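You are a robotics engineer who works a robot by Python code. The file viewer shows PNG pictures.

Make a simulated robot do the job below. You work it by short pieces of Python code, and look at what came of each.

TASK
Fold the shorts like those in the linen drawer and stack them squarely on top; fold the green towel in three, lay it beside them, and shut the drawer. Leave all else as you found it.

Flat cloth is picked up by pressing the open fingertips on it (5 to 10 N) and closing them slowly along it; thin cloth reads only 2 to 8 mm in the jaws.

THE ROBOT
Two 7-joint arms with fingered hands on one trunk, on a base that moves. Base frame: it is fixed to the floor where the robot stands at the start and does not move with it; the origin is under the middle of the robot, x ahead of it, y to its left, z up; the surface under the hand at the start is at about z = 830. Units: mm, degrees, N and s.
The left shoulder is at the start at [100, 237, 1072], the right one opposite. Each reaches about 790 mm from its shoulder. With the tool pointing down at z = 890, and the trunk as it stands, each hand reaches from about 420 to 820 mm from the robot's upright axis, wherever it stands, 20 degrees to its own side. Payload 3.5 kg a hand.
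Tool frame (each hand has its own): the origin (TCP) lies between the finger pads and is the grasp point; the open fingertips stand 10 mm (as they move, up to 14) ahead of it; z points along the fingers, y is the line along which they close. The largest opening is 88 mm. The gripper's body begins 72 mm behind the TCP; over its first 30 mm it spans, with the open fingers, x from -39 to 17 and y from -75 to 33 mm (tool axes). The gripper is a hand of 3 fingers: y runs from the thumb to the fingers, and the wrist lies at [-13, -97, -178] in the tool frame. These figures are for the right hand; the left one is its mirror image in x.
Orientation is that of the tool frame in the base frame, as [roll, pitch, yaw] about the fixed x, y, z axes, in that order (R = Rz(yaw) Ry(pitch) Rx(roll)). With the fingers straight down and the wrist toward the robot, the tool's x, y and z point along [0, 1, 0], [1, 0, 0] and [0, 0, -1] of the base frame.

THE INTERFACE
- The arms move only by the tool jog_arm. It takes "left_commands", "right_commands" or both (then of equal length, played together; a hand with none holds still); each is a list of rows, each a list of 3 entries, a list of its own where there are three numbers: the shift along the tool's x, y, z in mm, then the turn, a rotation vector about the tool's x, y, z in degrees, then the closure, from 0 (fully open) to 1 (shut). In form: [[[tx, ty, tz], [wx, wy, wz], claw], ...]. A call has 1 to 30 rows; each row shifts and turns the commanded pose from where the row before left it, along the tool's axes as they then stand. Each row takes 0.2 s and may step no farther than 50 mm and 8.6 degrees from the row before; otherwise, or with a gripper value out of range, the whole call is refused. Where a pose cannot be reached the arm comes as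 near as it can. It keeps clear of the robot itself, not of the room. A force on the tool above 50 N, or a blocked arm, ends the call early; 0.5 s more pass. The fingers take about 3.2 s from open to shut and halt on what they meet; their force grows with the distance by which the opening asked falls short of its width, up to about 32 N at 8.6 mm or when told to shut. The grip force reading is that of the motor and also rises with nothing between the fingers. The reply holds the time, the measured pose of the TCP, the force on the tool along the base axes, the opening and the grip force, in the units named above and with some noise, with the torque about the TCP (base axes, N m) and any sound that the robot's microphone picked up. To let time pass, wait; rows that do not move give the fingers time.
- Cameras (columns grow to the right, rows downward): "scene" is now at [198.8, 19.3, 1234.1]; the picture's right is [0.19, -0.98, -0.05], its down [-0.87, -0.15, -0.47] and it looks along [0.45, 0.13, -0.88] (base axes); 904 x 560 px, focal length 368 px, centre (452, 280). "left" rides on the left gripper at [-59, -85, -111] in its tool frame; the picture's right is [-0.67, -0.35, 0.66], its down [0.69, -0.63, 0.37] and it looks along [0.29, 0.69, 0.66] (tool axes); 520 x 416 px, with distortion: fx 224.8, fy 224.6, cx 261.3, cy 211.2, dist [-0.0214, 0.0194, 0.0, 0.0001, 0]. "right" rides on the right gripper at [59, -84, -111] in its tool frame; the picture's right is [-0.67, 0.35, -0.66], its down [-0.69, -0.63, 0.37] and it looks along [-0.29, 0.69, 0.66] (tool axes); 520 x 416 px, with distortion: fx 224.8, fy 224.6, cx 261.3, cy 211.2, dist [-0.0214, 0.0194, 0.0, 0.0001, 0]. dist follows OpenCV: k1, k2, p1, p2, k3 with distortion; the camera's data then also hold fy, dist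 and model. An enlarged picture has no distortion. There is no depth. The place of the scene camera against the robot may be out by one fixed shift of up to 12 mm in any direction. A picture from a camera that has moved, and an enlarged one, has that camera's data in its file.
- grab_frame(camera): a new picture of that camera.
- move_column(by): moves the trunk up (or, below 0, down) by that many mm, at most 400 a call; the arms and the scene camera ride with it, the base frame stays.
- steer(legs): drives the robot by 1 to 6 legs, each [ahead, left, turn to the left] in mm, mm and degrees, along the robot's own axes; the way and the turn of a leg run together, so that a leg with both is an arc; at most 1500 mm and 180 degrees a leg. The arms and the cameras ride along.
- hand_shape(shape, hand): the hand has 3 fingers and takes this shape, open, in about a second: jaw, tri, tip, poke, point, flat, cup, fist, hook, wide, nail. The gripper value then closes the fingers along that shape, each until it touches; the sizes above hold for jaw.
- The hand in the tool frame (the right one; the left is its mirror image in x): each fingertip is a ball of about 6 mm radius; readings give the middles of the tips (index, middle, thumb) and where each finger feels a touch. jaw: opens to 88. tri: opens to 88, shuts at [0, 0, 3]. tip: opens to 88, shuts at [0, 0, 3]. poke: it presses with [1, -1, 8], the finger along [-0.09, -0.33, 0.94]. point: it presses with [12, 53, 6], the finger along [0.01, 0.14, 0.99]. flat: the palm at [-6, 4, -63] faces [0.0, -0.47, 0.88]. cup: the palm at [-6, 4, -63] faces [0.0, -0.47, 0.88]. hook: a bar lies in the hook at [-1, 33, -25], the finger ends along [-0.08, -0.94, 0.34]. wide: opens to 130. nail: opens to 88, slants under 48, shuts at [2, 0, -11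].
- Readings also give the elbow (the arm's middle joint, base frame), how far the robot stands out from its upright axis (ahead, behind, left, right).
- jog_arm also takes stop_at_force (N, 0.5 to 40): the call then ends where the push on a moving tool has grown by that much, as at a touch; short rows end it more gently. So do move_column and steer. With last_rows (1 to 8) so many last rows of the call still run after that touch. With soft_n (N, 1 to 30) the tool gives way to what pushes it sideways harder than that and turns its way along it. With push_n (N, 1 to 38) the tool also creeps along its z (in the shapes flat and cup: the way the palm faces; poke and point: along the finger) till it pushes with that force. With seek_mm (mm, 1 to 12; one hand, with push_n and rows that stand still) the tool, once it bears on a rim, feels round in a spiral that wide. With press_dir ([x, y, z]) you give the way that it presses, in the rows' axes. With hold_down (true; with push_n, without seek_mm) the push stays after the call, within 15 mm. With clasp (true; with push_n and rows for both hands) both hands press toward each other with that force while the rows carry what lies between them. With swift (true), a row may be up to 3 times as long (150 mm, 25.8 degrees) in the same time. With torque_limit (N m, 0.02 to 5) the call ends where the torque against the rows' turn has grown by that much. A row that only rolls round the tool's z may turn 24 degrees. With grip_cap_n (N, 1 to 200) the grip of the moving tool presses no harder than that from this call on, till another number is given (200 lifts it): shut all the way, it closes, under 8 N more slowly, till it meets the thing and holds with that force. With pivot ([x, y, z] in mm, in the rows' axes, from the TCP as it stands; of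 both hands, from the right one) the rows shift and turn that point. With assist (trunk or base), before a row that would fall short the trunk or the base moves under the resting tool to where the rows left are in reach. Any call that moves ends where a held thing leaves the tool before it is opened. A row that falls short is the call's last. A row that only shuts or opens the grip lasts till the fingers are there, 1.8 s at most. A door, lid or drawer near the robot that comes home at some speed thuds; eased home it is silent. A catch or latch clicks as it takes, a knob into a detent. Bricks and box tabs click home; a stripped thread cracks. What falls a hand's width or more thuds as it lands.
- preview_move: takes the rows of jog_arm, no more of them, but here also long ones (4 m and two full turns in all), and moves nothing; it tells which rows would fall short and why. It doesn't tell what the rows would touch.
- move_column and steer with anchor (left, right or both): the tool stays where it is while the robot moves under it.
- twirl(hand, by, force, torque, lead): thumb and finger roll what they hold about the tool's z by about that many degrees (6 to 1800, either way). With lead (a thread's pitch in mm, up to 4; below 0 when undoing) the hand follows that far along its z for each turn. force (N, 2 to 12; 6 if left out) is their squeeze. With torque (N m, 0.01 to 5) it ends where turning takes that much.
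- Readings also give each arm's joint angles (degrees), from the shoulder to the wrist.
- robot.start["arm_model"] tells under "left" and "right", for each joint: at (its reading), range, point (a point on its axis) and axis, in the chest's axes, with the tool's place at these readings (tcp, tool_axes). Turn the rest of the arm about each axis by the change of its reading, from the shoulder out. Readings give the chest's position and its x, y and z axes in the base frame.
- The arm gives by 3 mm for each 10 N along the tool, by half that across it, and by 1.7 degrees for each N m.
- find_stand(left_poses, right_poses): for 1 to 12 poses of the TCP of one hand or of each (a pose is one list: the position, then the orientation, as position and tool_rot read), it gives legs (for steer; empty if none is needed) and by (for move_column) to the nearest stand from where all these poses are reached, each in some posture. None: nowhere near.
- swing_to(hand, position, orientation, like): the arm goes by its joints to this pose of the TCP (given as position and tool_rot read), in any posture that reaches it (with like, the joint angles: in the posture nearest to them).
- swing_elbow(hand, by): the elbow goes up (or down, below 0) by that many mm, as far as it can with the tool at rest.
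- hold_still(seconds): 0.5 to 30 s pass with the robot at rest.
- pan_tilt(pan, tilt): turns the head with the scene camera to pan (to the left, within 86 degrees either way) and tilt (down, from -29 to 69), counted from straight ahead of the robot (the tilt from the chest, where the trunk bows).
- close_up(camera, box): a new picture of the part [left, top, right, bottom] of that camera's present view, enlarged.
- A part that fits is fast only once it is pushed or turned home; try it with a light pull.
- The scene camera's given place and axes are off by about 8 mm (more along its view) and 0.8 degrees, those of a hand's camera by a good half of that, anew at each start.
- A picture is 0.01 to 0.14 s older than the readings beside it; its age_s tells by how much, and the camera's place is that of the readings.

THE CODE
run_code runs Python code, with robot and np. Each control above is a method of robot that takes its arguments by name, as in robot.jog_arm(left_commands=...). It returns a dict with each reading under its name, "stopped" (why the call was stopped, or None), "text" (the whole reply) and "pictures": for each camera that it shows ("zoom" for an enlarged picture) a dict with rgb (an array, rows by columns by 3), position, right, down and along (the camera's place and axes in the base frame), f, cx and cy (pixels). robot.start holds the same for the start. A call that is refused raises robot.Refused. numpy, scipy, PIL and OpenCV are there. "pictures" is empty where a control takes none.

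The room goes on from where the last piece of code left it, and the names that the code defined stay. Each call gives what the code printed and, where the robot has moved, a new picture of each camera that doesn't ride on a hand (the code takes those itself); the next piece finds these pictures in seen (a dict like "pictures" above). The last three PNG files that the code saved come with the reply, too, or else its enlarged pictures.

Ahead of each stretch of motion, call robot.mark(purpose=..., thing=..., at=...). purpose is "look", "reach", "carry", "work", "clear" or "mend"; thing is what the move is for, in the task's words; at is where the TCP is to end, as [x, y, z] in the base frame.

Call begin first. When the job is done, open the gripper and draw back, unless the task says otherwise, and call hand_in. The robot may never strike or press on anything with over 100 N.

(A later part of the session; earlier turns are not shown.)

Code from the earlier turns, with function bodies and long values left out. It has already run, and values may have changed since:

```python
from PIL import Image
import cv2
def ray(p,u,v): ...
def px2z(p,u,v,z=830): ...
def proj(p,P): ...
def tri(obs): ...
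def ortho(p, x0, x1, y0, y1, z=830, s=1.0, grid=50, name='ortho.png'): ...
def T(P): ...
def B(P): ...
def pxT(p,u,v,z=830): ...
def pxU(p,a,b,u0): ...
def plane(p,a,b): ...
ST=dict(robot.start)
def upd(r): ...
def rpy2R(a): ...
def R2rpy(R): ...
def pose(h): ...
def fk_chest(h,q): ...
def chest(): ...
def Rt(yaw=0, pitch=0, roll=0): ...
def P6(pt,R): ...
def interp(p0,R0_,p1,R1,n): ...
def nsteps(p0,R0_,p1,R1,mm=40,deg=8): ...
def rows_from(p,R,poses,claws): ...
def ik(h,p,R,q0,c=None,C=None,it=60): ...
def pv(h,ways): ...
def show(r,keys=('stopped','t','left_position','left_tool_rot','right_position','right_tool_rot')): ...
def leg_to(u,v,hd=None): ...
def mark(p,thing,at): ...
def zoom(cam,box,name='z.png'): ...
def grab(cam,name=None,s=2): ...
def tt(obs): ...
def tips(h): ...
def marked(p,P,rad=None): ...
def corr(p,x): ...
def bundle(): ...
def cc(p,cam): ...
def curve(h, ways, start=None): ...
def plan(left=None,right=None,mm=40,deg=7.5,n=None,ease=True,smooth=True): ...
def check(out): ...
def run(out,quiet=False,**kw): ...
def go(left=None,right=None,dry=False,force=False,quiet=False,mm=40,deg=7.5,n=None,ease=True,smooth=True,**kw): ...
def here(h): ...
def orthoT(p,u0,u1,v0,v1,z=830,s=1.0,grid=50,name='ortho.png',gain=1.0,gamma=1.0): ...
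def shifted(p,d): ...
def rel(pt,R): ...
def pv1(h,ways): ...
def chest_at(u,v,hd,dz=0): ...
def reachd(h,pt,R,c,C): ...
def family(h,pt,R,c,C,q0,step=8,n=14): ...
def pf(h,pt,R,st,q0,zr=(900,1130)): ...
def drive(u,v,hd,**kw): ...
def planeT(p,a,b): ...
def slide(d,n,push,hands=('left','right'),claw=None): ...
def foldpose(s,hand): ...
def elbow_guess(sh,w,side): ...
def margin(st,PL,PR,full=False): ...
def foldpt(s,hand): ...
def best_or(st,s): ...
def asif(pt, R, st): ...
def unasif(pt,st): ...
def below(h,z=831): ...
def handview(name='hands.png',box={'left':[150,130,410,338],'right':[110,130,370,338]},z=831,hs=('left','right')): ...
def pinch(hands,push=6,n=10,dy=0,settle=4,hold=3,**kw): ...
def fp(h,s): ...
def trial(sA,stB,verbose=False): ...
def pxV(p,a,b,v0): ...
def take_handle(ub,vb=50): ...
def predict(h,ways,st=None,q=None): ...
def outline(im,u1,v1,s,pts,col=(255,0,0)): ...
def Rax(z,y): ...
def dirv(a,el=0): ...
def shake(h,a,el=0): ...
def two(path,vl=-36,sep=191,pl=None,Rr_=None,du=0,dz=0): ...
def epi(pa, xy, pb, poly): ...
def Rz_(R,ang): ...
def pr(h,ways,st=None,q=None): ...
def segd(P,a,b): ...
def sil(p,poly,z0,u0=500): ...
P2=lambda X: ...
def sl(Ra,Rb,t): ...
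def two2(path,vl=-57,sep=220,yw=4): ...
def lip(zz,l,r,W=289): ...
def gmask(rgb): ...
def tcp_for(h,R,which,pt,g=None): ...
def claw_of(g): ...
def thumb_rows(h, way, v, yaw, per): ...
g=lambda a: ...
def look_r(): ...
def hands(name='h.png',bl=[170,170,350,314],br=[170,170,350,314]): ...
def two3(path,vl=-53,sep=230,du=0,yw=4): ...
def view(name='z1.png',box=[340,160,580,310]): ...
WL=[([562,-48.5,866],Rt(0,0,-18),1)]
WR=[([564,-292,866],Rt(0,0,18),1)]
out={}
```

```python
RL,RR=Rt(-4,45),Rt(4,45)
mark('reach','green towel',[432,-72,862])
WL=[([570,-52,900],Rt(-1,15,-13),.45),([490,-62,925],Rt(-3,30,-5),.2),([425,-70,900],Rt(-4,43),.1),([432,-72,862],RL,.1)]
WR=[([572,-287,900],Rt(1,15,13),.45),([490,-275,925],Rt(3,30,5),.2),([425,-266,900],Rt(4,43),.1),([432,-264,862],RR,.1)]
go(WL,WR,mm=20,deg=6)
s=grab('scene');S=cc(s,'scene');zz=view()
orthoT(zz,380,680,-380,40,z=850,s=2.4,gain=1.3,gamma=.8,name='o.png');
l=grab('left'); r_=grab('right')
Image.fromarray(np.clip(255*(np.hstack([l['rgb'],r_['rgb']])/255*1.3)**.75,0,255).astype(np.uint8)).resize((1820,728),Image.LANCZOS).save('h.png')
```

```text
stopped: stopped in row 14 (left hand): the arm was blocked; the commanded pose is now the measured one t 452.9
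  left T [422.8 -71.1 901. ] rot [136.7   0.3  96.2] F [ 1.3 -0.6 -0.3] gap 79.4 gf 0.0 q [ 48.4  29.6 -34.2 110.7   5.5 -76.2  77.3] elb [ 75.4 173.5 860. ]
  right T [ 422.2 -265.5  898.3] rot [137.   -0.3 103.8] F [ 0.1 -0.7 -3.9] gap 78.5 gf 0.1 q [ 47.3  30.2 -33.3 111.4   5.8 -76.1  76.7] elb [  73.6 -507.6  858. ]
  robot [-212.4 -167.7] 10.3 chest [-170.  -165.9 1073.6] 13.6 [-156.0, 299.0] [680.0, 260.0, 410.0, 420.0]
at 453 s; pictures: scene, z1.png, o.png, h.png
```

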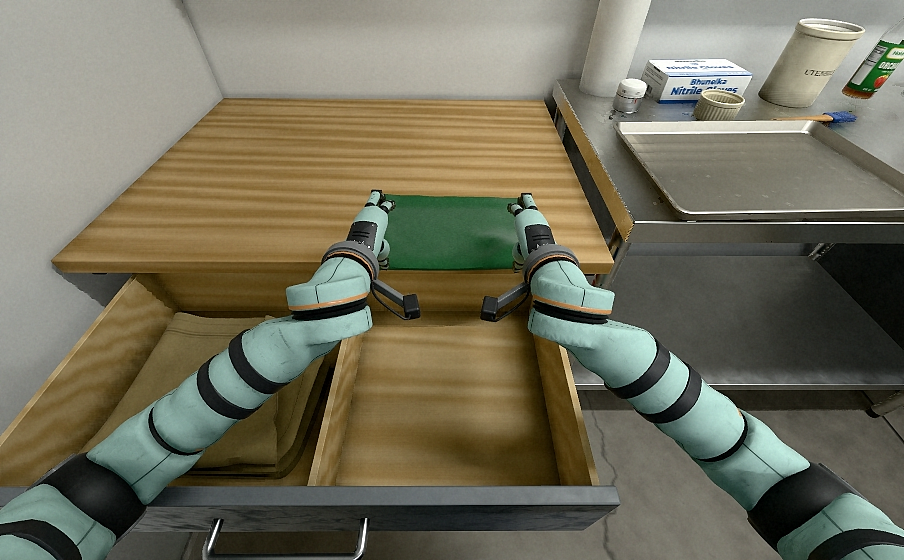

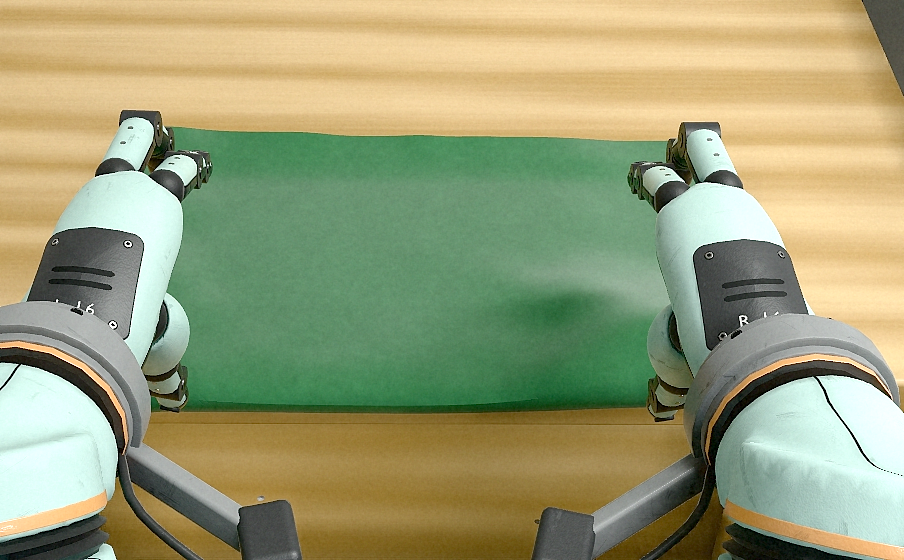

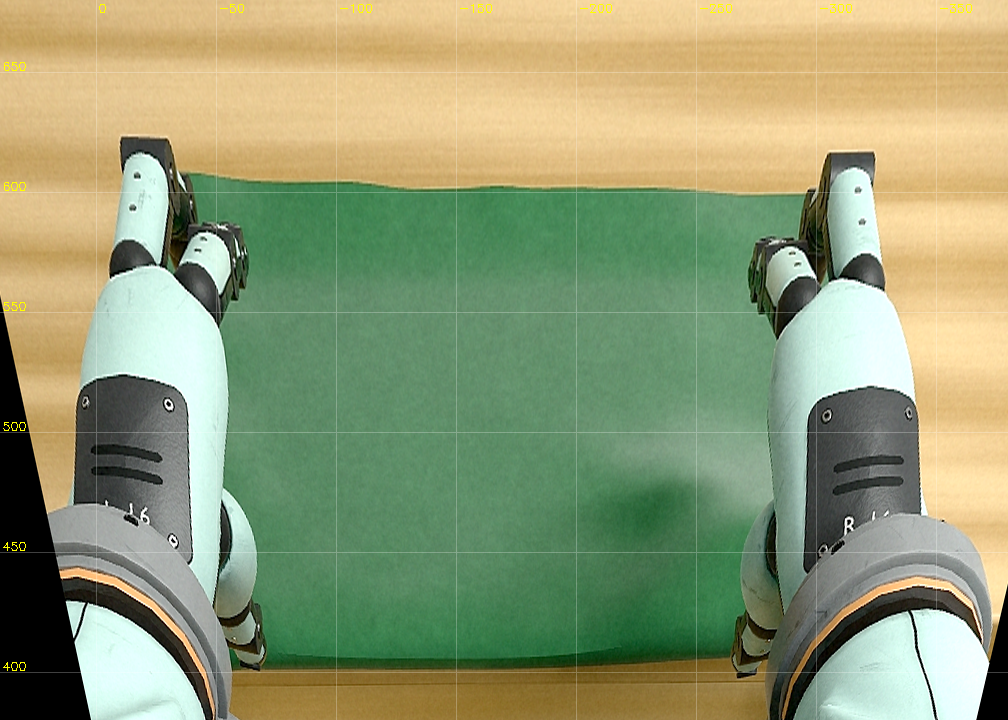

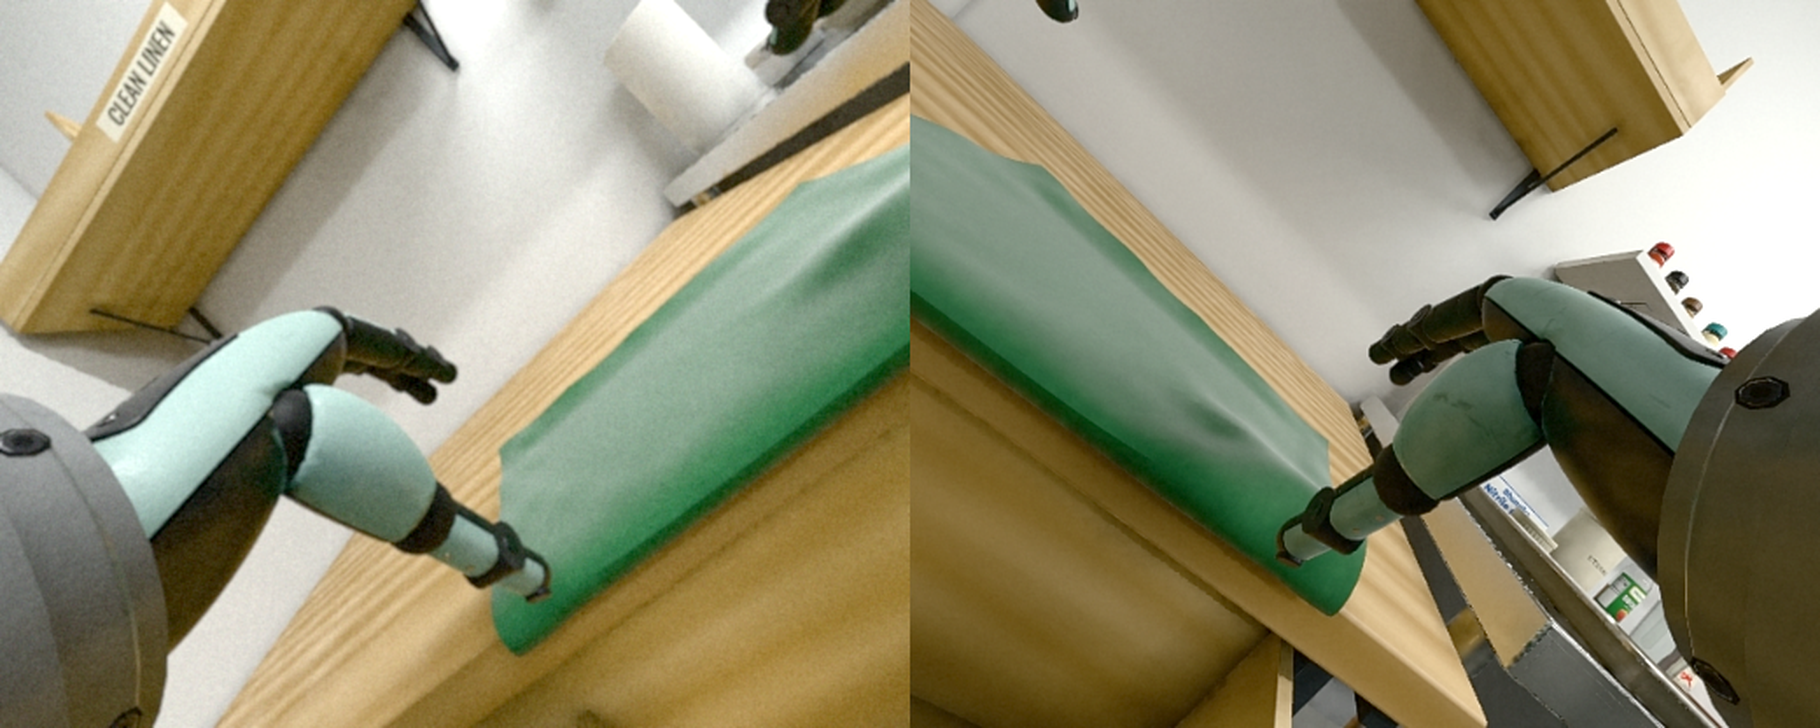

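```python
print([l_ for l_ in ST.keys() if 'stop' in l_ or 'sound' in l_])
mark('mend','green towel',here('left'))
for h in('left','right'):
    r=robot.swing_elbow(hand=h,by=115);upd(r)
show(r)
s=grab('scene');S=cc(s,'scene');print('front',pxT(S,450,487,802),pxT(S,450,505,802))
Ll=cc(l,'left');Rr=cc(r_,'right')
# near fold's outer bottom corner on the left and right
def clear(h,ways,q=None,st=None):
    q=np.array(ST[h+'_joint angles']) if q is None else q
    c,C=chest() if st is None else chest_at(*st)
    x,R,_,_=fk_chest(h,q);p0=C@x+c;R0_=C@R;out=[]
    for w in ways:
        n=nsteps(p0,R0_,B(w[0]),w[1],15,5);m=1e9
        for pp,RR_ in interp(p0,R0_,B(w[0]),w[1],n):
            q,e,pts=ik(h,pp,RR_,q,c,C);P=np.array([T(x) for x in pts])
            for a_,b_,ra,rb in((P[2],P[3],55,60),(P[3],P[5],60,42)):
                for t in np.linspace(0,1,12):
                    X=a_*(1-t)+b_*t;lo=np.array([DF,-360,650]);hi=np.array([DF+20,400,802])
                    m=min(m,np.linalg.norm(X-np.clip(X,lo,hi))-(ra*(1-t)+rb*t))
        p0,R0_=B(w[0]),w[1]
        print('  ',h,np.array(w[0]).round(),q.round(),round(e,1),'elb',P[3].round(),'wr',P[5].round(),'clear',round(m))
    return q
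DF=88
for h,v,yw in(('left',-72,-4),('right',-264,4)):
    clear(h,[([443,v,811],Rt(yw,45)),([418,v,811],Rt(yw,45)),([440,v,820],Rt(yw,55)),([440,v,850],Rt(yw,58))])
```

```text
['stopped', 'stopped in row 16 (left hand)', 'stopped in row 12 (left hand)', 'stops so far', 'stopped in row 14 (left hand)']
stopped: None t 455.2
  left T [423.8 -70.3 900.6] rot [136.8   0.3  96.2] F [ 2.9 -0.4  1.7] gap 79.4 gf 0.0 q [ 70.3  48.6 -64.6 111.7  15.1 -84.7 112.1] elb [129.2 224.9 979. ]
  right T [ 423.2 -265.1  898.4] rot [136.9  -0.2 103.6] F [-1.4  1.3 -1.5] gap 78.5 gf 0.0 q [ 69.5  49.8 -64.5 112.4  14.9 -84.7 112.5] elb [ 127.5 -558.8  979. ]
  robot [-212.4 -167.6] 10.3 chest [-168.7 -165.1 1074.5] 13.6 [-156.0, 299.0] [680.0, 260.0, 450.0, 460.0]
front [ 111.4 -169.1  802. ] [  93.8 -169.3  802. ]
   left [443 -72 811] [ 65.  42. -72.  96.  -3. -74. 120.] 0.0 elb [123. 202. 939.] wr [250. -46. 868.] clear 73
   left [418 -72 811] [ 63.  43. -71. 102.  -3. -79. 120.] 0.0 elb [114. 211. 933.] wr [225. -46. 868.] clear 63
   left [440 -72 820] [ 62.  41. -72.  95. -17. -77. 128.] 0.0 elb [114. 200. 924.] wr [240. -45. 843.] clear 53
   left [440 -72 850] [ 63.  42. -71.  98. -17. -79. 127.] 0.2 elb [116. 205. 931.] wr [239. -45. 862.] clear 58
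   right [ 443 -264  811] [ 65.  43. -72.  97.  -3. -74. 120.] 0.0 elb [ 122. -537.  940.] wr [ 250. -290.  868.] clear 86
   right [ 418 -264  811] [ 62.  44. -71. 103.  -3. -79. 120.] 0.0 elb [ 113. -546.  934.] wr [ 225. -290.  868.] clear 72
   right [ 440 -264  820] [ 62.  42. -72.  96. -17. -77. 128.] 0.0 elb [ 114. -535.  924.] wr [ 240. -291.  843.] clear 65
   right [ 440 -264  850] [ 63.  43. -71.  99. -17. -79. 127.] 0.2 elb [ 116. -541.  932.] wr [ 239. -291.  862.] clear 69
at 455 s; pictures: scene
```

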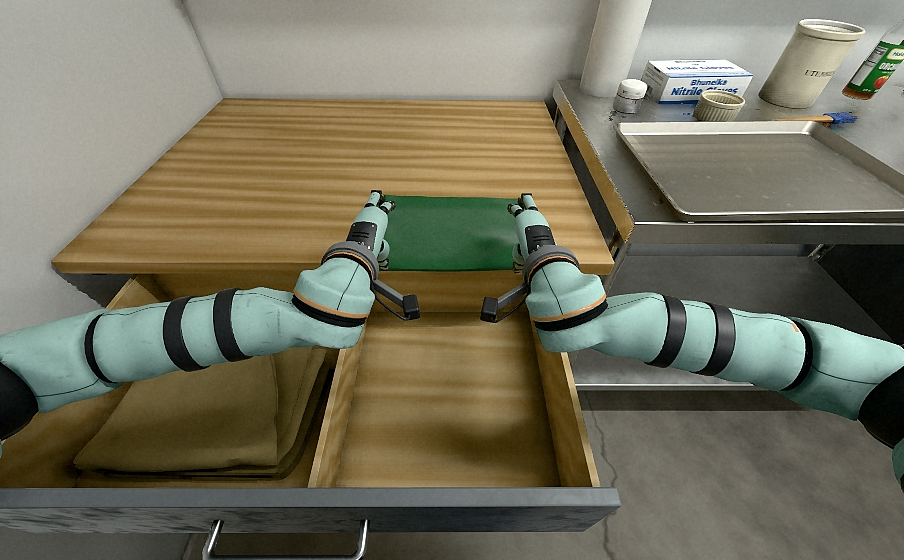

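```python
a=tcp_for('left',RL,'f',[476,-74,839.5]);b=tcp_for('right',RR,'f',[476,-263,839.5]);print(a,b)
mark('reach','green towel',a)
go(left=[([425,-72,860],RL,.1),(a+[-2,0,14],RL,.1)],right=[([425,-265,860],RR,.1),(b+[-2,0,14],RR,.1)],mm=18,quiet=True)
f0={h:T(ST[h+'_wrist_force']) for h in('left','right')}
go(left=[(a,RL,.1)],right=[(b,RR,.1)],mm=6)
for h in('left','right'): print(h,T(ST[h+'_wrist_force'])-f0[h],[T(x).round() for x in tips(h)])
zz=view();za,zb=hands(bl=[130,100,400,316],br=[120,100,390,316])
```

```text
[441.7 -71.6 809.3] [ 441.1 -265.4  808.8]
stopped: None t 458.9
  left T [440.8 -71.6 811.4] rot [134.2   0.1  96.1] F [ 0.2 -0.7  6.2] gap 80.8 gf 0.1 q [ 65.2  42.5 -71.8  97.7  -3.7 -75.9 120.7] elb [121.6 204.9 938. ]
  right T [ 439.8 -265.   811.1] rot [134.4  -0.1 104. ] F [-1.5 -1.4  4.4] gap 79.6 gf 0.1 q [ 64.3  43.9 -71.2  98.8  -4.  -75.3 120.5] elb [ 119.5 -541.1  938. ]
  robot [-212.4 -167.7] 10.3 chest [-170.1 -165.4 1073.8] 13.6 [-156.0, 299.0] [700.0, 260.0, 430.0, 440.0]
left [-0.2 -2.5  5. ] [array([476., -79., 844.]), array([477., -66., 844.]), array([411., -69., 777.])]
right [1.7 0.2 6.4] [array([ 474., -257.,  844.]), array([ 476., -271.,  843.]), array([ 410., -267.,  778.])]
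at 459 s; pictures: scene, z1.png, h.png
```

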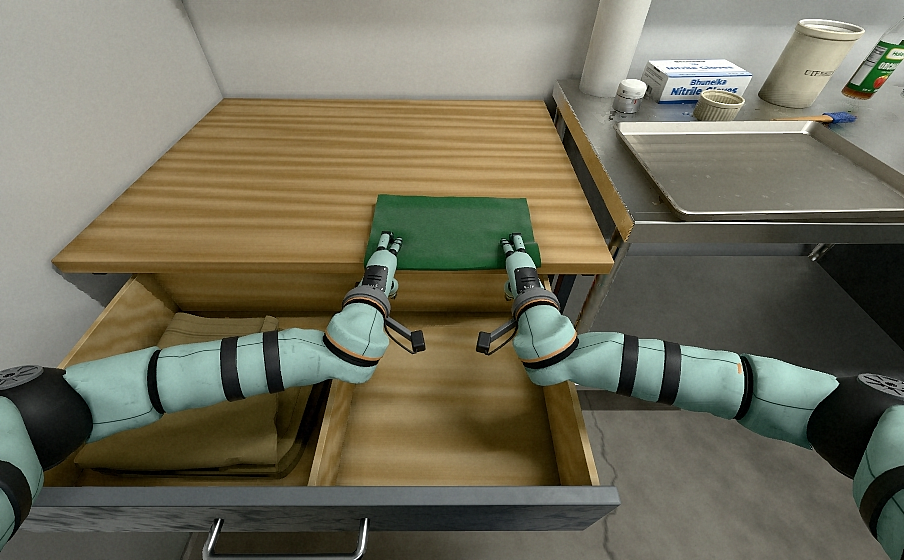

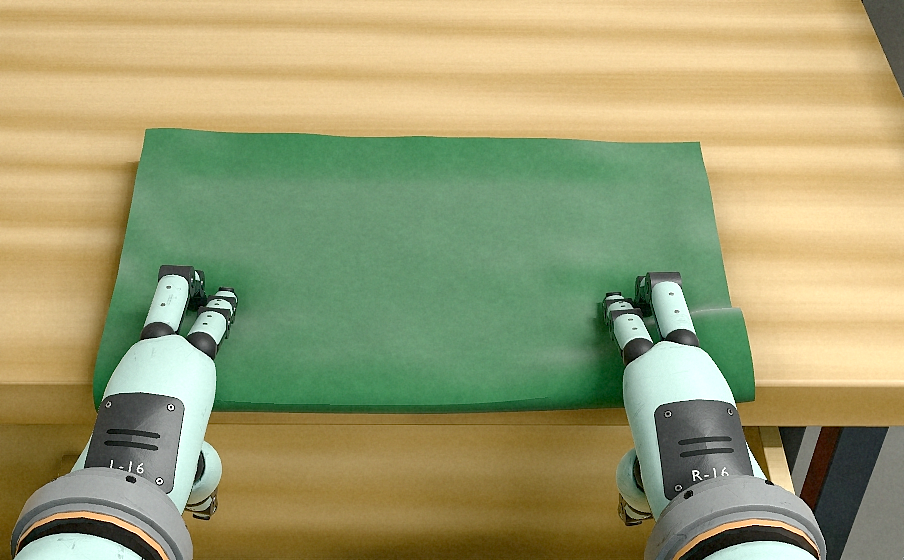

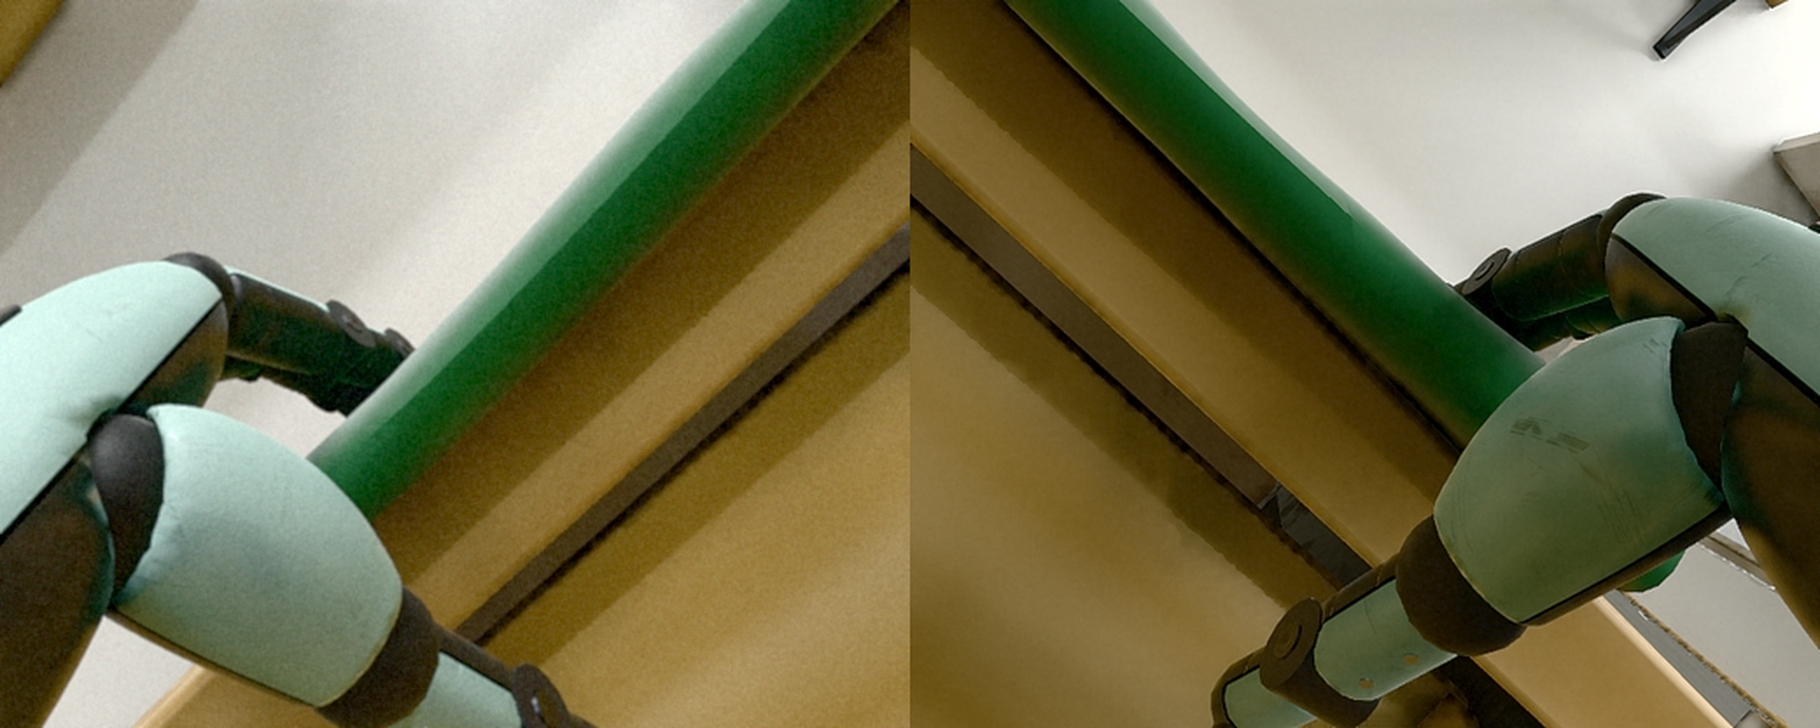

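```python
mark('work','green towel',here('left')+[-28,0,0])
out={}
for h in('left','right'):
    d=pose(h)[1].T@B([-28,1.5,0]);out[h+'_commands']=[[(d*x).tolist(),[0,0,0],.1] for x in(.12,.25,.26,.25,.12)]
run(out)
zz=view();za,zb=hands(bl=[130,100,400,316],br=[120,100,390,316])
orthoT(zz,350,650,-380,40,z=850,s=2.4,gain=1.3,gamma=.8,name='o.png');
```

```text
stopped: None t 460.4
  left T [413.7 -69.8 812.5] rot [134.1   0.1  96. ] F [ 4.4 -0.2  6.9] gap 80.2 gf 0.0 q [ 61.8  44.  -70.5 104.2  -3.8 -80.1 120.1] elb [109.4 216.2 929. ]
  right T [ 413.9 -264.5  811.9] rot [134.2  -0.1 104.1] F [3.3 0.4 6.3] gap 78.8 gf 0.1 q [ 61.1  44.9 -69.9 104.7  -4.1 -79.7 119.9] elb [ 108.9 -549.4  929. ]
  robot [-212.3 -167.8] 10.3 chest [-170.1 -165.4 1073.7] 13.6 [-156.0, 299.0] [670.0, 260.0, 440.0, 450.0]
at 461 s; pictures: scene, z1.png, h.png, o.png
```

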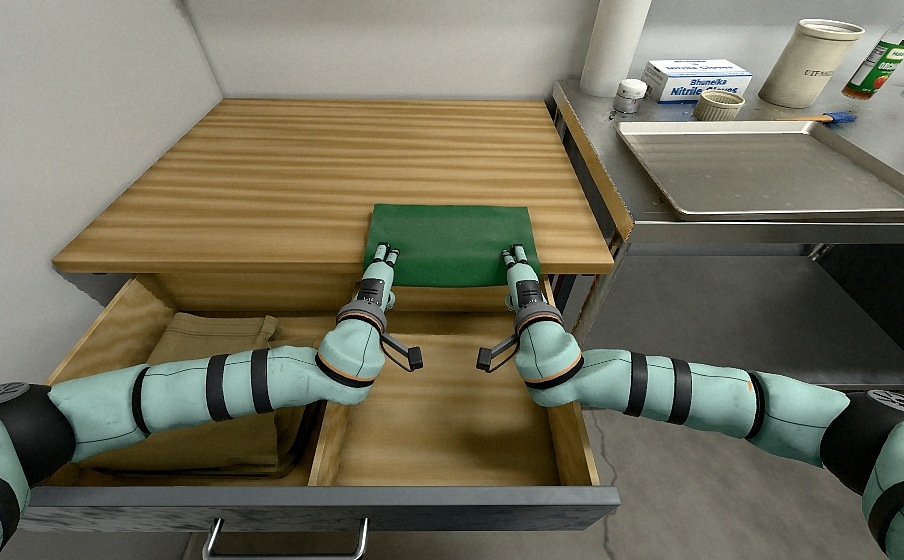

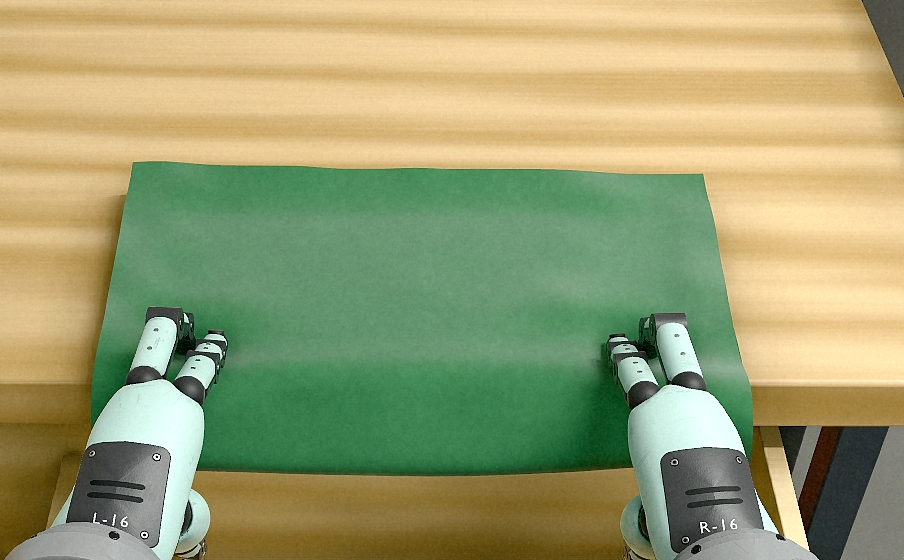

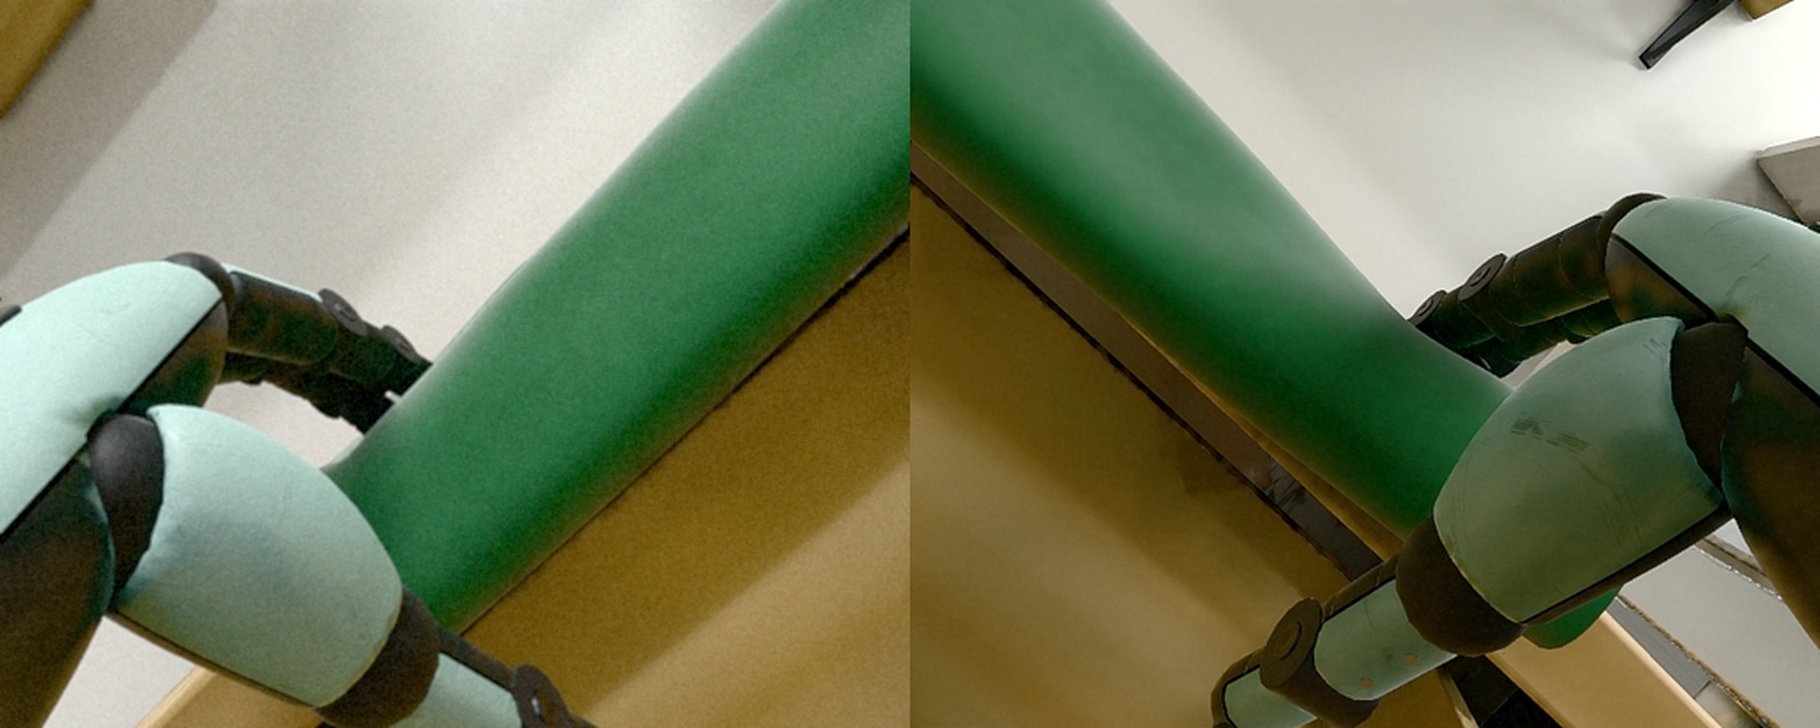

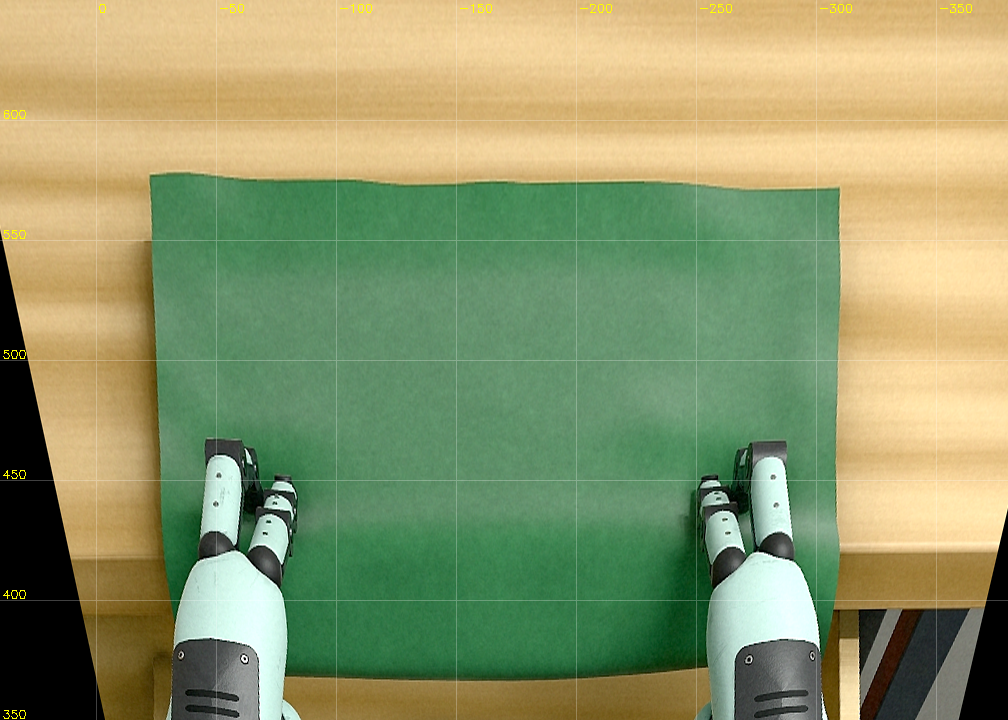

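```python
def tang(p,pts):
    o=T(p['position']);out=[]
    for xy in pts: out.append(pxU(p,*xy,410))
    return o,np.array(out)
def bulb(zs,xs,ph,xh,v,R=10):
    o1,X1=tang(zs,xs);o2,X2=tang(ph,xh);A=[];b=[]
    for o,X in((o1,X1),(o2,X2)):
        i=np.argsort(X[:,1]);z=np.interp(v,X[i,1],X[i,2]);d=np.array([410-o[0],z-o[2]]);d/=np.linalg.norm(d);n=np.array([-d[1],d[0]])
        A.append(n);b.append(n@o[[0,2]]+R);print('   z at u=410',round(z),X[:,1].round())
    return np.linalg.solve(A,b).round(1)
print(bulb(zz,[(205,471),(260,473),(330,475)],za,np.array([(445,632),(560,540),(700,415),(905,228)])/1.75,-85))
print(bulb(zz,[(630,467),(560,472),(480,475)],zb,np.array([(495,545),(400,470),(260,352),(100,215)])/1.75,-255))
```

```text
z at u=410 803 [ -73.  -97. -128.]
   z at u=410 801 [ -54.  -84. -118. -163.]
[416.6 810.1]
   z at u=410 807 [-262. -231. -196.]
   z at u=410 809 [-277. -252. -218. -183.]
[413.7 818.1]
at 461 s; pictures: none, as the robot has not moved
```

```python
wayL=[(398,786,51,74),(428,790,62,60),(421,801,62,54),(417,813,62,50),(416,825,62,50),(420,835,62,50),(430,838,62,50)]
wayR=[(398,787,51,74),(429,795,62,58),(422,805,62,53),(419,816,62,50),(418,826,62,50),(422,835,62,50),(432,838,62,50)]
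per=[3,5,2,2,2,2,2]
rl,pl=thumb_rows('left',wayL,-70,-4,per);rr,pr_=thumb_rows('right',wayR,-265,4,per)
for rows,h,dz in((rl,'left',2.5),(rr,'right',2.5)):
    rows[0][0]=(np.array(rows[0][0])+pose(h)[1].T@np.array([0,0,dz])).tolist()
print([int(T(p_+R@[0,np.interp(row[2],[0,.1,.3,.42,.6,.73],[88,80.6,62.6,50.6,35,24])/2+5.5,3])[2]) for (p_,R),row in zip(pl,rl)])
clear('left',[(T(pl[7][0]),pl[7][1]),(T(pl[-1][0]),pl[-1][1])]);clear('right',[(T(pr_[7][0]),pr_[7][1])])
out={'left_commands':rl,'right_commands':rr};t=check(out);print(t)
assert 'short' not in t
mark('reach','green towel',T(pl[-1][0]))
run(out)
for h in('left','right'): print([T(x).round() for x in tips(h)])
zz=view();za,zb=hands(bl=[130,120,380,320],br=[140,120,390,320])
```

```text
[846, 849, 851, 852, 853, 853, 853, 852, 853, 857, 861, 866, 872, 878, 884, 888, 890, 891]
   left [443. -70. 822.] [ 61.  39. -73.  91. -27. -78. 134.] 0.0 elb [109. 194. 913.] wr [242. -43. 820.] clear 38
   left [443. -70. 866.] [ 63.  42. -70.  98. -21. -79. 128.] 0.0 elb [115. 206. 932.] wr [241. -43. 864.] clear 47
   right [ 443. -265.  826.] [ 61.  40. -72.  92. -27. -78. 133.] 0.0 elb [ 109. -530.  914.] wr [ 242. -292.  824.] clear 55
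every row is in reach
stopped: None t 464.9
  left T [442.7 -69.7 865.3] rot [118.7  -0.1  96.1] F [1.3 0.5 0. ] gap 49.8 gf 0.1 q [ 63.5  43.  -70.2  99.7 -19.5 -80.1 127.3] elb [116.2 208.9 933. ]
  right T [ 444.2 -263.9  864.9] rot [118.5   0.1 104.1] F [-3.2 -0.1 -2.9] gap 50.8 gf 0.1 q [ 62.8  43.7 -69.6  99.8 -20.3 -79.5 127.4] elb [ 115.2 -542.4  932. ]
  robot [-212.4 -167.7] 10.3 chest [-168.2 -165.4 1073.3] 13.7 [-156.0, 299.0] [680.0, 260.0, 440.0, 440.0]
[array([461., -76., 891.]), array([461., -63., 891.]), array([429., -69., 837.])]
[array([ 462., -257.,  891.]), array([ 462., -271.,  891.]), array([ 432., -265.,  835.])]
at 465 s; pictures: scene, z1.png, h.png
```

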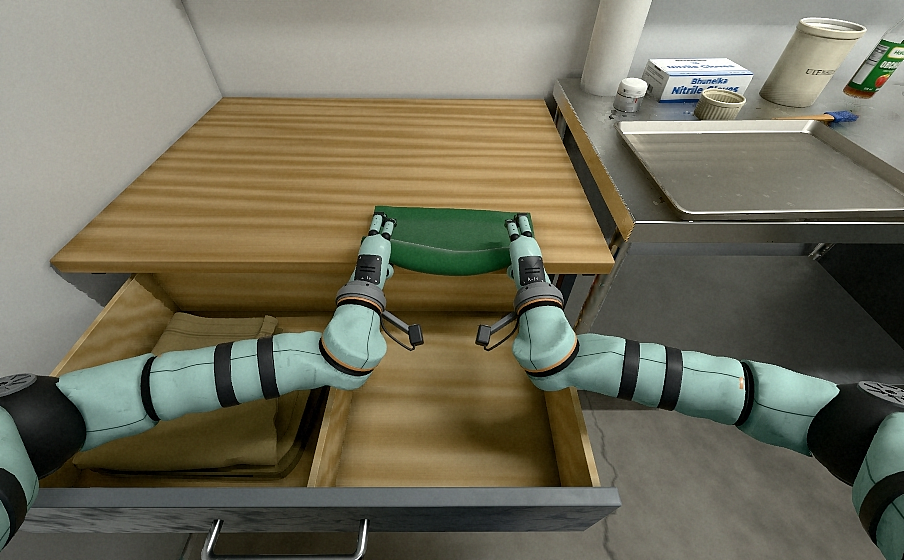

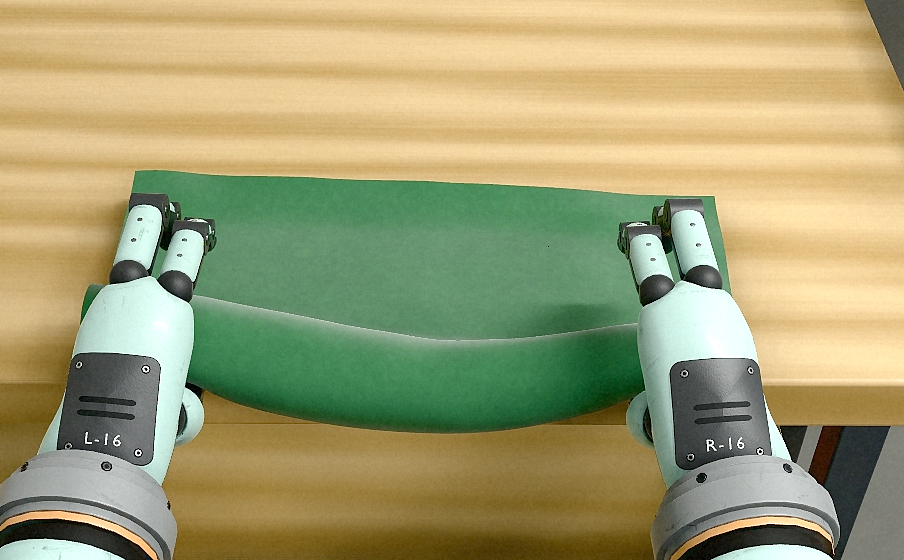

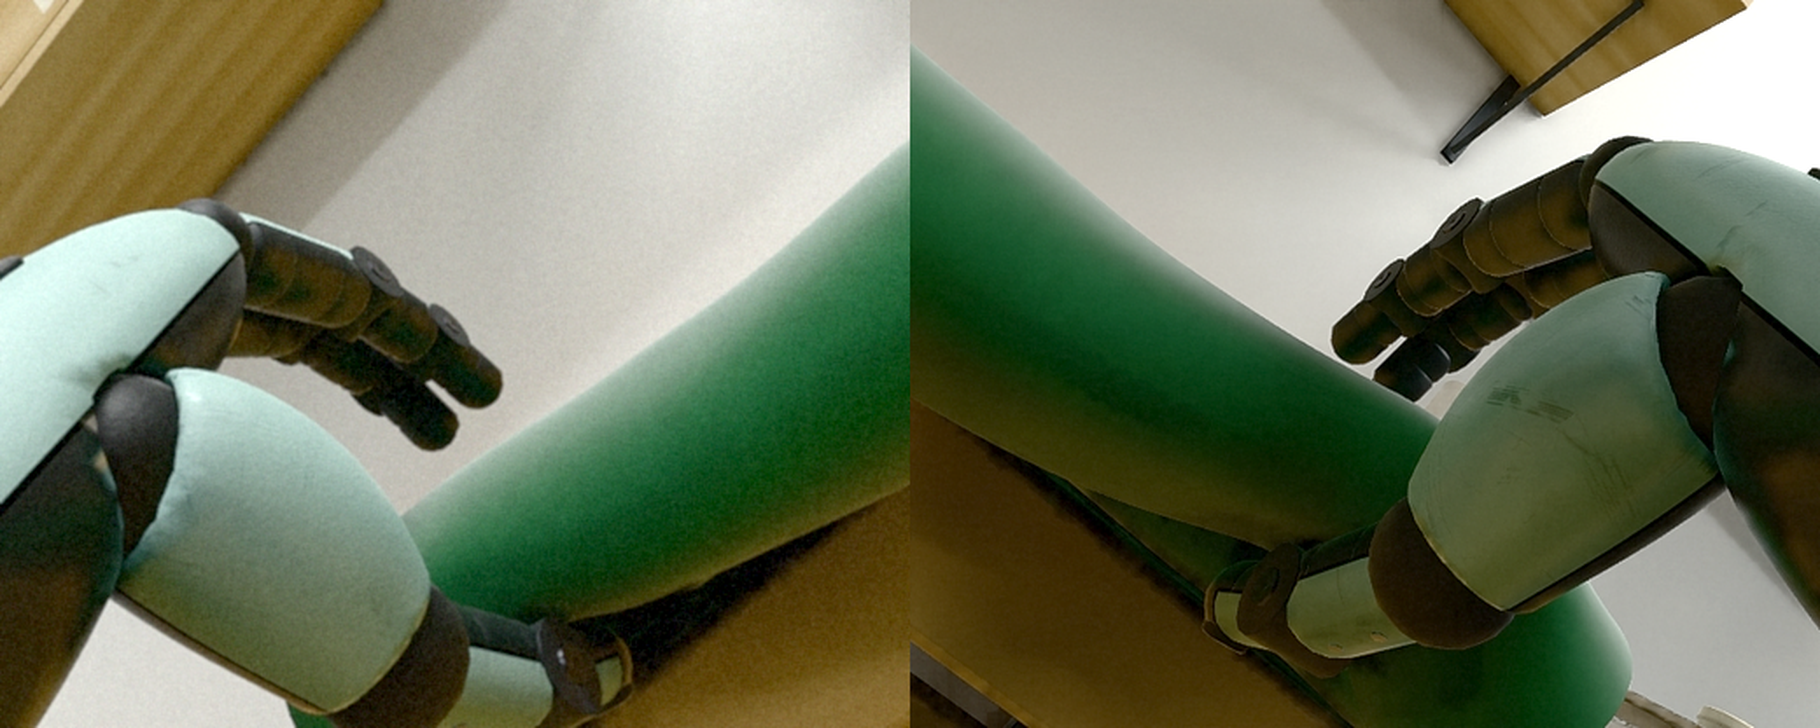

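```python
def rays_uz(p,pts,v,u0=425):
    o=T(p['position']);X=np.array([pxU(p,*xy,u0) for xy in pts]);i=np.argsort(X[:,1]);return o[[0,2]],np.array([u0,np.interp(v,X[i,1],X[i,2])]),X[:,1].round()
im=np.full((700,1400,3),255,np.uint8)
for k,(h,v,ph,top,bot,stop,sbot) in enumerate([
   ('left',-85,za,[(410,515),(500,445),(620,370),(760,275)],[(540,622),(620,608),(720,575),(820,528)],[(195,296),(260,308),(340,327)],[(195,386),(260,410),(340,426)]),
   ('right',-250,zb,[(520,420),(420,355),(300,290),(180,205)],[(400,548),(330,535),(230,505),(130,465)],[(636,324),(570,329),(500,338)],[(630,399),(570,416),(500,430)])]):
    P2=lambda X:(int((X[0]-370)*5+700*k),int((920-X[1])*5))
    for u in range(370,510,10): cv2.line(im,P2([u,920]),P2([u,780]),(225,225,225));cv2.putText(im,str(u),P2([u,782]),0,.35,(0,0,0))
    for z in range(780,921,10): cv2.line(im,P2([370,z]),P2([509,z]),(225,225,225));cv2.putText(im,str(z),P2([370,z]),0,.35,(0,0,0))
    cv2.rectangle(im,P2([438,831]),P2([509,805]),(160,120,60),-1)
    for p,pts,col in((ph,np.array(top)/1.75,(255,0,0)),(ph,np.array(bot)/1.75,(255,0,0)),(zz,stop,(0,0,255)),(zz,sbot,(0,0,255))):
        o,X,vs=rays_uz(p,pts,v);d=(X-o)/(X[0]-o[0]);cv2.line(im,P2(X-55*d),P2(X+80*d),col,1);print(h,vs)
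    for t in tips(h): cv2.circle(im,P2(T(t)[[0,2]]),32,(0,0,0),2)
Image.fromarray(im).save('plan.png')
orthoT(zz,350,650,-380,40,z=850,s=2.4,gain=1.3,gamma=.8,name='o.png');
```

```text
left [ -62.  -82. -105. -129.]
left [ -69.  -80.  -95. -110.]
left [ -77. -103. -135.]
left [ -71.  -98. -133.]
right [-268. -247. -226. -204.]
right [-265. -255. -240. -225.]
right [-258. -231. -202.]
right [-260. -235. -205.]
at 465 s; pictures: plan.png, o.png
```

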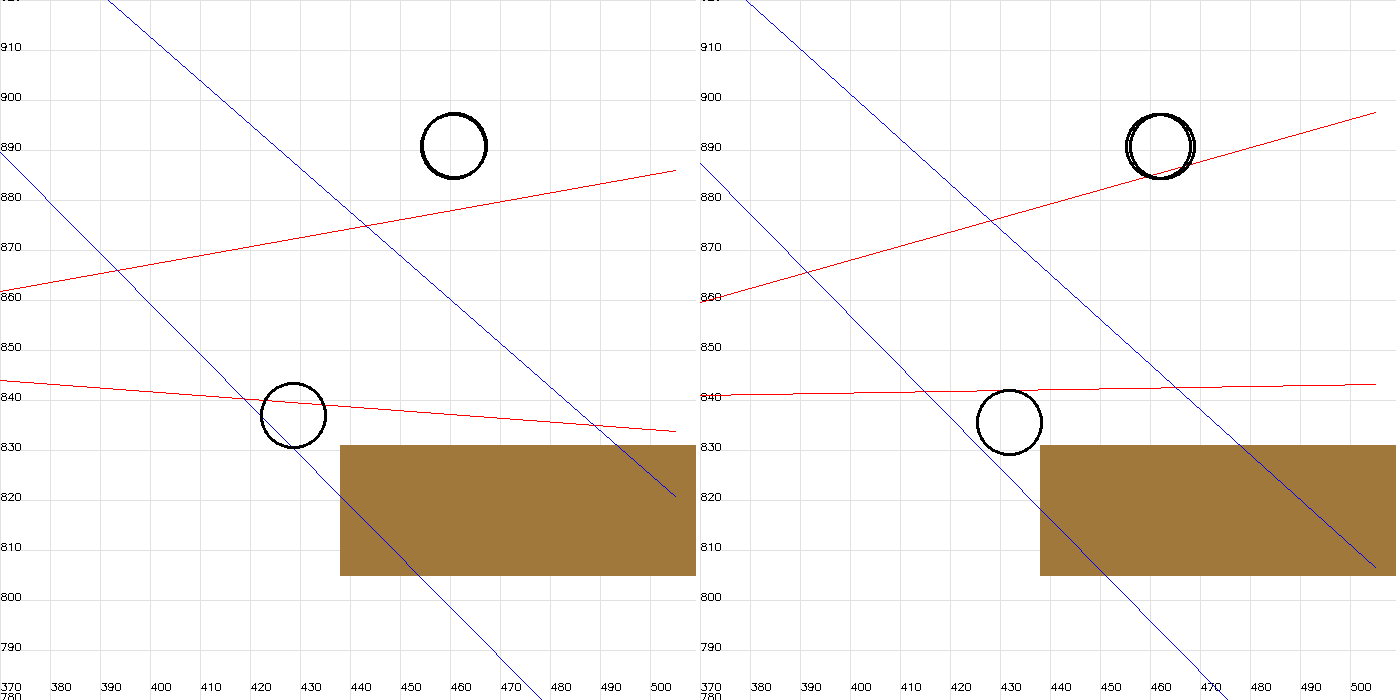

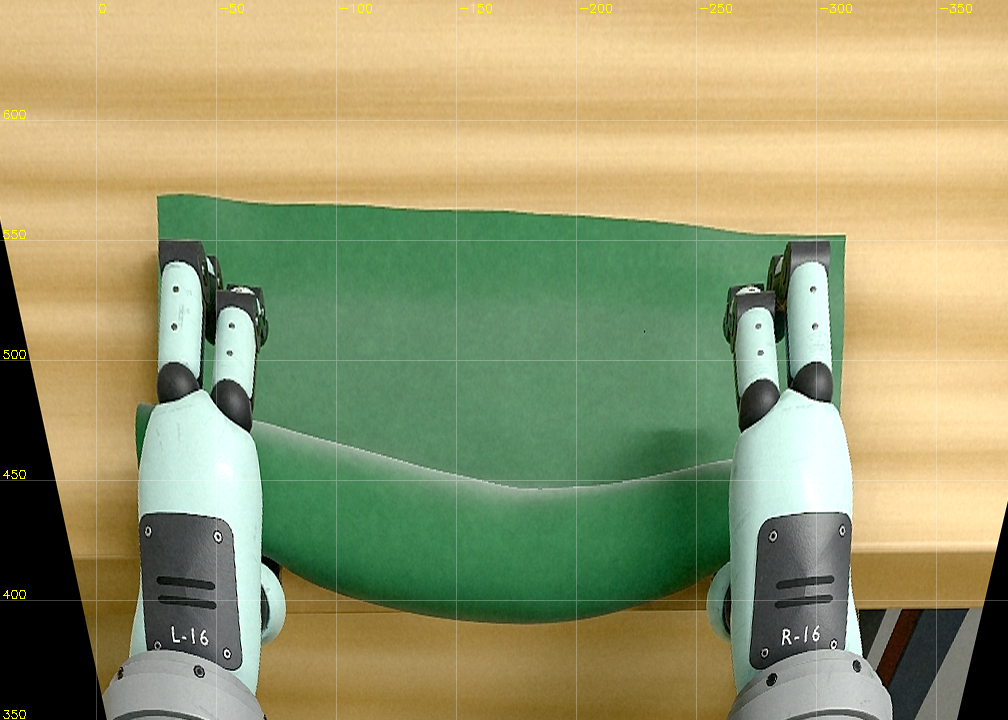

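```python
def px2tool(p,xy,hp,x0=0):
    o,d=ray(p,*xy);P,R=hp;o=R.T@(o-P);d=R.T@d;return (o+d*(x0-o[0])/d[0]).round(1)
hp=pose('right')
print('gap 50: centres');
for nm,xy in [('tip',(1232,603)),('ip',(1290,610)),('mid',(1340,605)),('mcp',(1430,575)),('base',(1560,440))]: print(nm,px2tool(zb,((xy[0]-910)/1.75,xy[1]/1.75),hp))
# picture taken at gap 78.5: rebuild the tool pose from the camera's
Rc=np.stack([Rr['right'],Rr['down'],Rr['along']],1);Rn=cc(grab('right'),'right');Rcn=np.stack([Rn['right'],Rn['down'],Rn['along']],1)
Rk=Rc@Rcn.T@hp[1];Pk=np.array(Rr['position'])-Rk@(hp[1].T@(np.array(Rn['position'])-hp[0]))
print('gap 78')
for nm,xy in [('tip',(1292,545)),('ip',(1325,522)),('mid',(1358,505)),('mcp',(1400,478)),('base',(1470,420))]: print(nm,px2tool(Rr,((xy[0]-910)/1.75,xy[1]/1.75),(Pk,Rk)))
```

```text
gap 50: centres
tip [  0.  -29.8   7.7]
ip [  0.  -34.4 -11.3]
mid [  0.  -35.6 -23.4]
mcp [  0.  -34.1 -40. ]
base [  0.  -17.2 -56.2]
gap 78
tip [  0.  -46.9   3.9]
ip [  0.  -40.5  -9.1]
mid [  0.  -36.8 -22.4]
mcp [  0.  -30.8 -36.7]
base [  0.  -17.  -56.8]
at 465 s; pictures: none, as the robot has not moved
```

```python
def finger_way(uf,zf,p_,g_):
    d=g_+11;s_,c_=np.sin(np.radians(p_)),np.cos(np.radians(p_))
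    return (uf-d*c_-1*s_,zf-d*s_+c_,p_,g_)
wayL=[(413,833,61,52),(404,815,59,60),finger_way(450,856,57,78),finger_way(453,839.5,57,80),finger_way(469,839.5,57,80)]
wayR=[(410,833,61,52),(401,815,59,60),finger_way(446,856,57,78),finger_way(448,839.5,57,80),finger_way(470,839.5,57,80)]
per=[3,3,5,3,4]
rl,pl=thumb_rows('left',wayL,-71,-4,per);rr,pr_=thumb_rows('right',wayR,-266,4,per)
print([T(p_+R@[0,np.interp(row[2],[0,.1,.3,.42,.6,.73],[88,80.6,62.6,50.6,35,24])/2+5.5,3])[[0,2]].round().tolist() for (p_,R),row in zip(pr_,rr)])
clear('left',[(T(pl[-1][0]),pl[-1][1])])
out={'left_commands':rl,'right_commands':rr};t=check(out);print(t)
assert 'short' not in t
mark('mend','green towel',T(pl[-1][0]))
run(out)
for h in('left','right'): print([T(x).round() for x in tips(h)])
zz=view();za,zb=hands(bl=[130,100,400,316],br=[120,100,390,316])
orthoT(zz,350,650,-380,40,z=850,s=2.4,gain=1.3,gamma=.8,name='o.png');
```

```text
[[453.0, 889.0], [446.0, 888.0], [441.0, 888.0], [439.0, 885.0], [438.0, 880.0], [438.0, 875.0], [439.0, 872.0], [441.0, 868.0], [443.0, 865.0], [445.0, 861.0], [446.0, 856.0], [447.0, 849.0], [447.0, 843.0], [448.0, 840.0], [450.0, 840.0], [455.0, 840.0], [462.0, 840.0], [470.0, 840.0]]
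   left [442. -71. 803.] [ 61.  39. -73.  91. -22. -77. 131.] 0.2 elb [111. 194. 913.] wr [241. -44. 819.] clear 38
every row is in reach
stopped: None t 469.0
  left T [440.2 -71.3 805.6] rot [122.4   0.2  96. ] F [-0.8 -0.6  6. ] gap 77.7 gf 0.1 q [ 61.   39.2 -73.3  92.  -22.7 -77.6 131.7] elb [109.8 196.  913. ]
  right T [ 440.6 -265.7  806. ] rot [122.6   0.2 104.2] F [-4.9 -0.9  3.7] gap 79.8 gf 0.1 q [ 60.2  40.7 -72.6  93.  -22.9 -76.8 131. ] elb [ 108.9 -532.1  914. ]
  robot [-212.4 -167.7] 10.3 chest [-171.7 -165.4 1074.2] 13.5 [-156.0, 299.0] [690.0, 260.0, 420.0, 430.0]
[array([467., -78., 843.]), array([467., -64., 843.]), array([417., -70., 765.])]
[array([ 467., -258.,  843.]), array([ 468., -272.,  843.]), array([ 419., -268.,  765.])]
at 469 s; pictures: scene, z1.png, h.png, o.png
```

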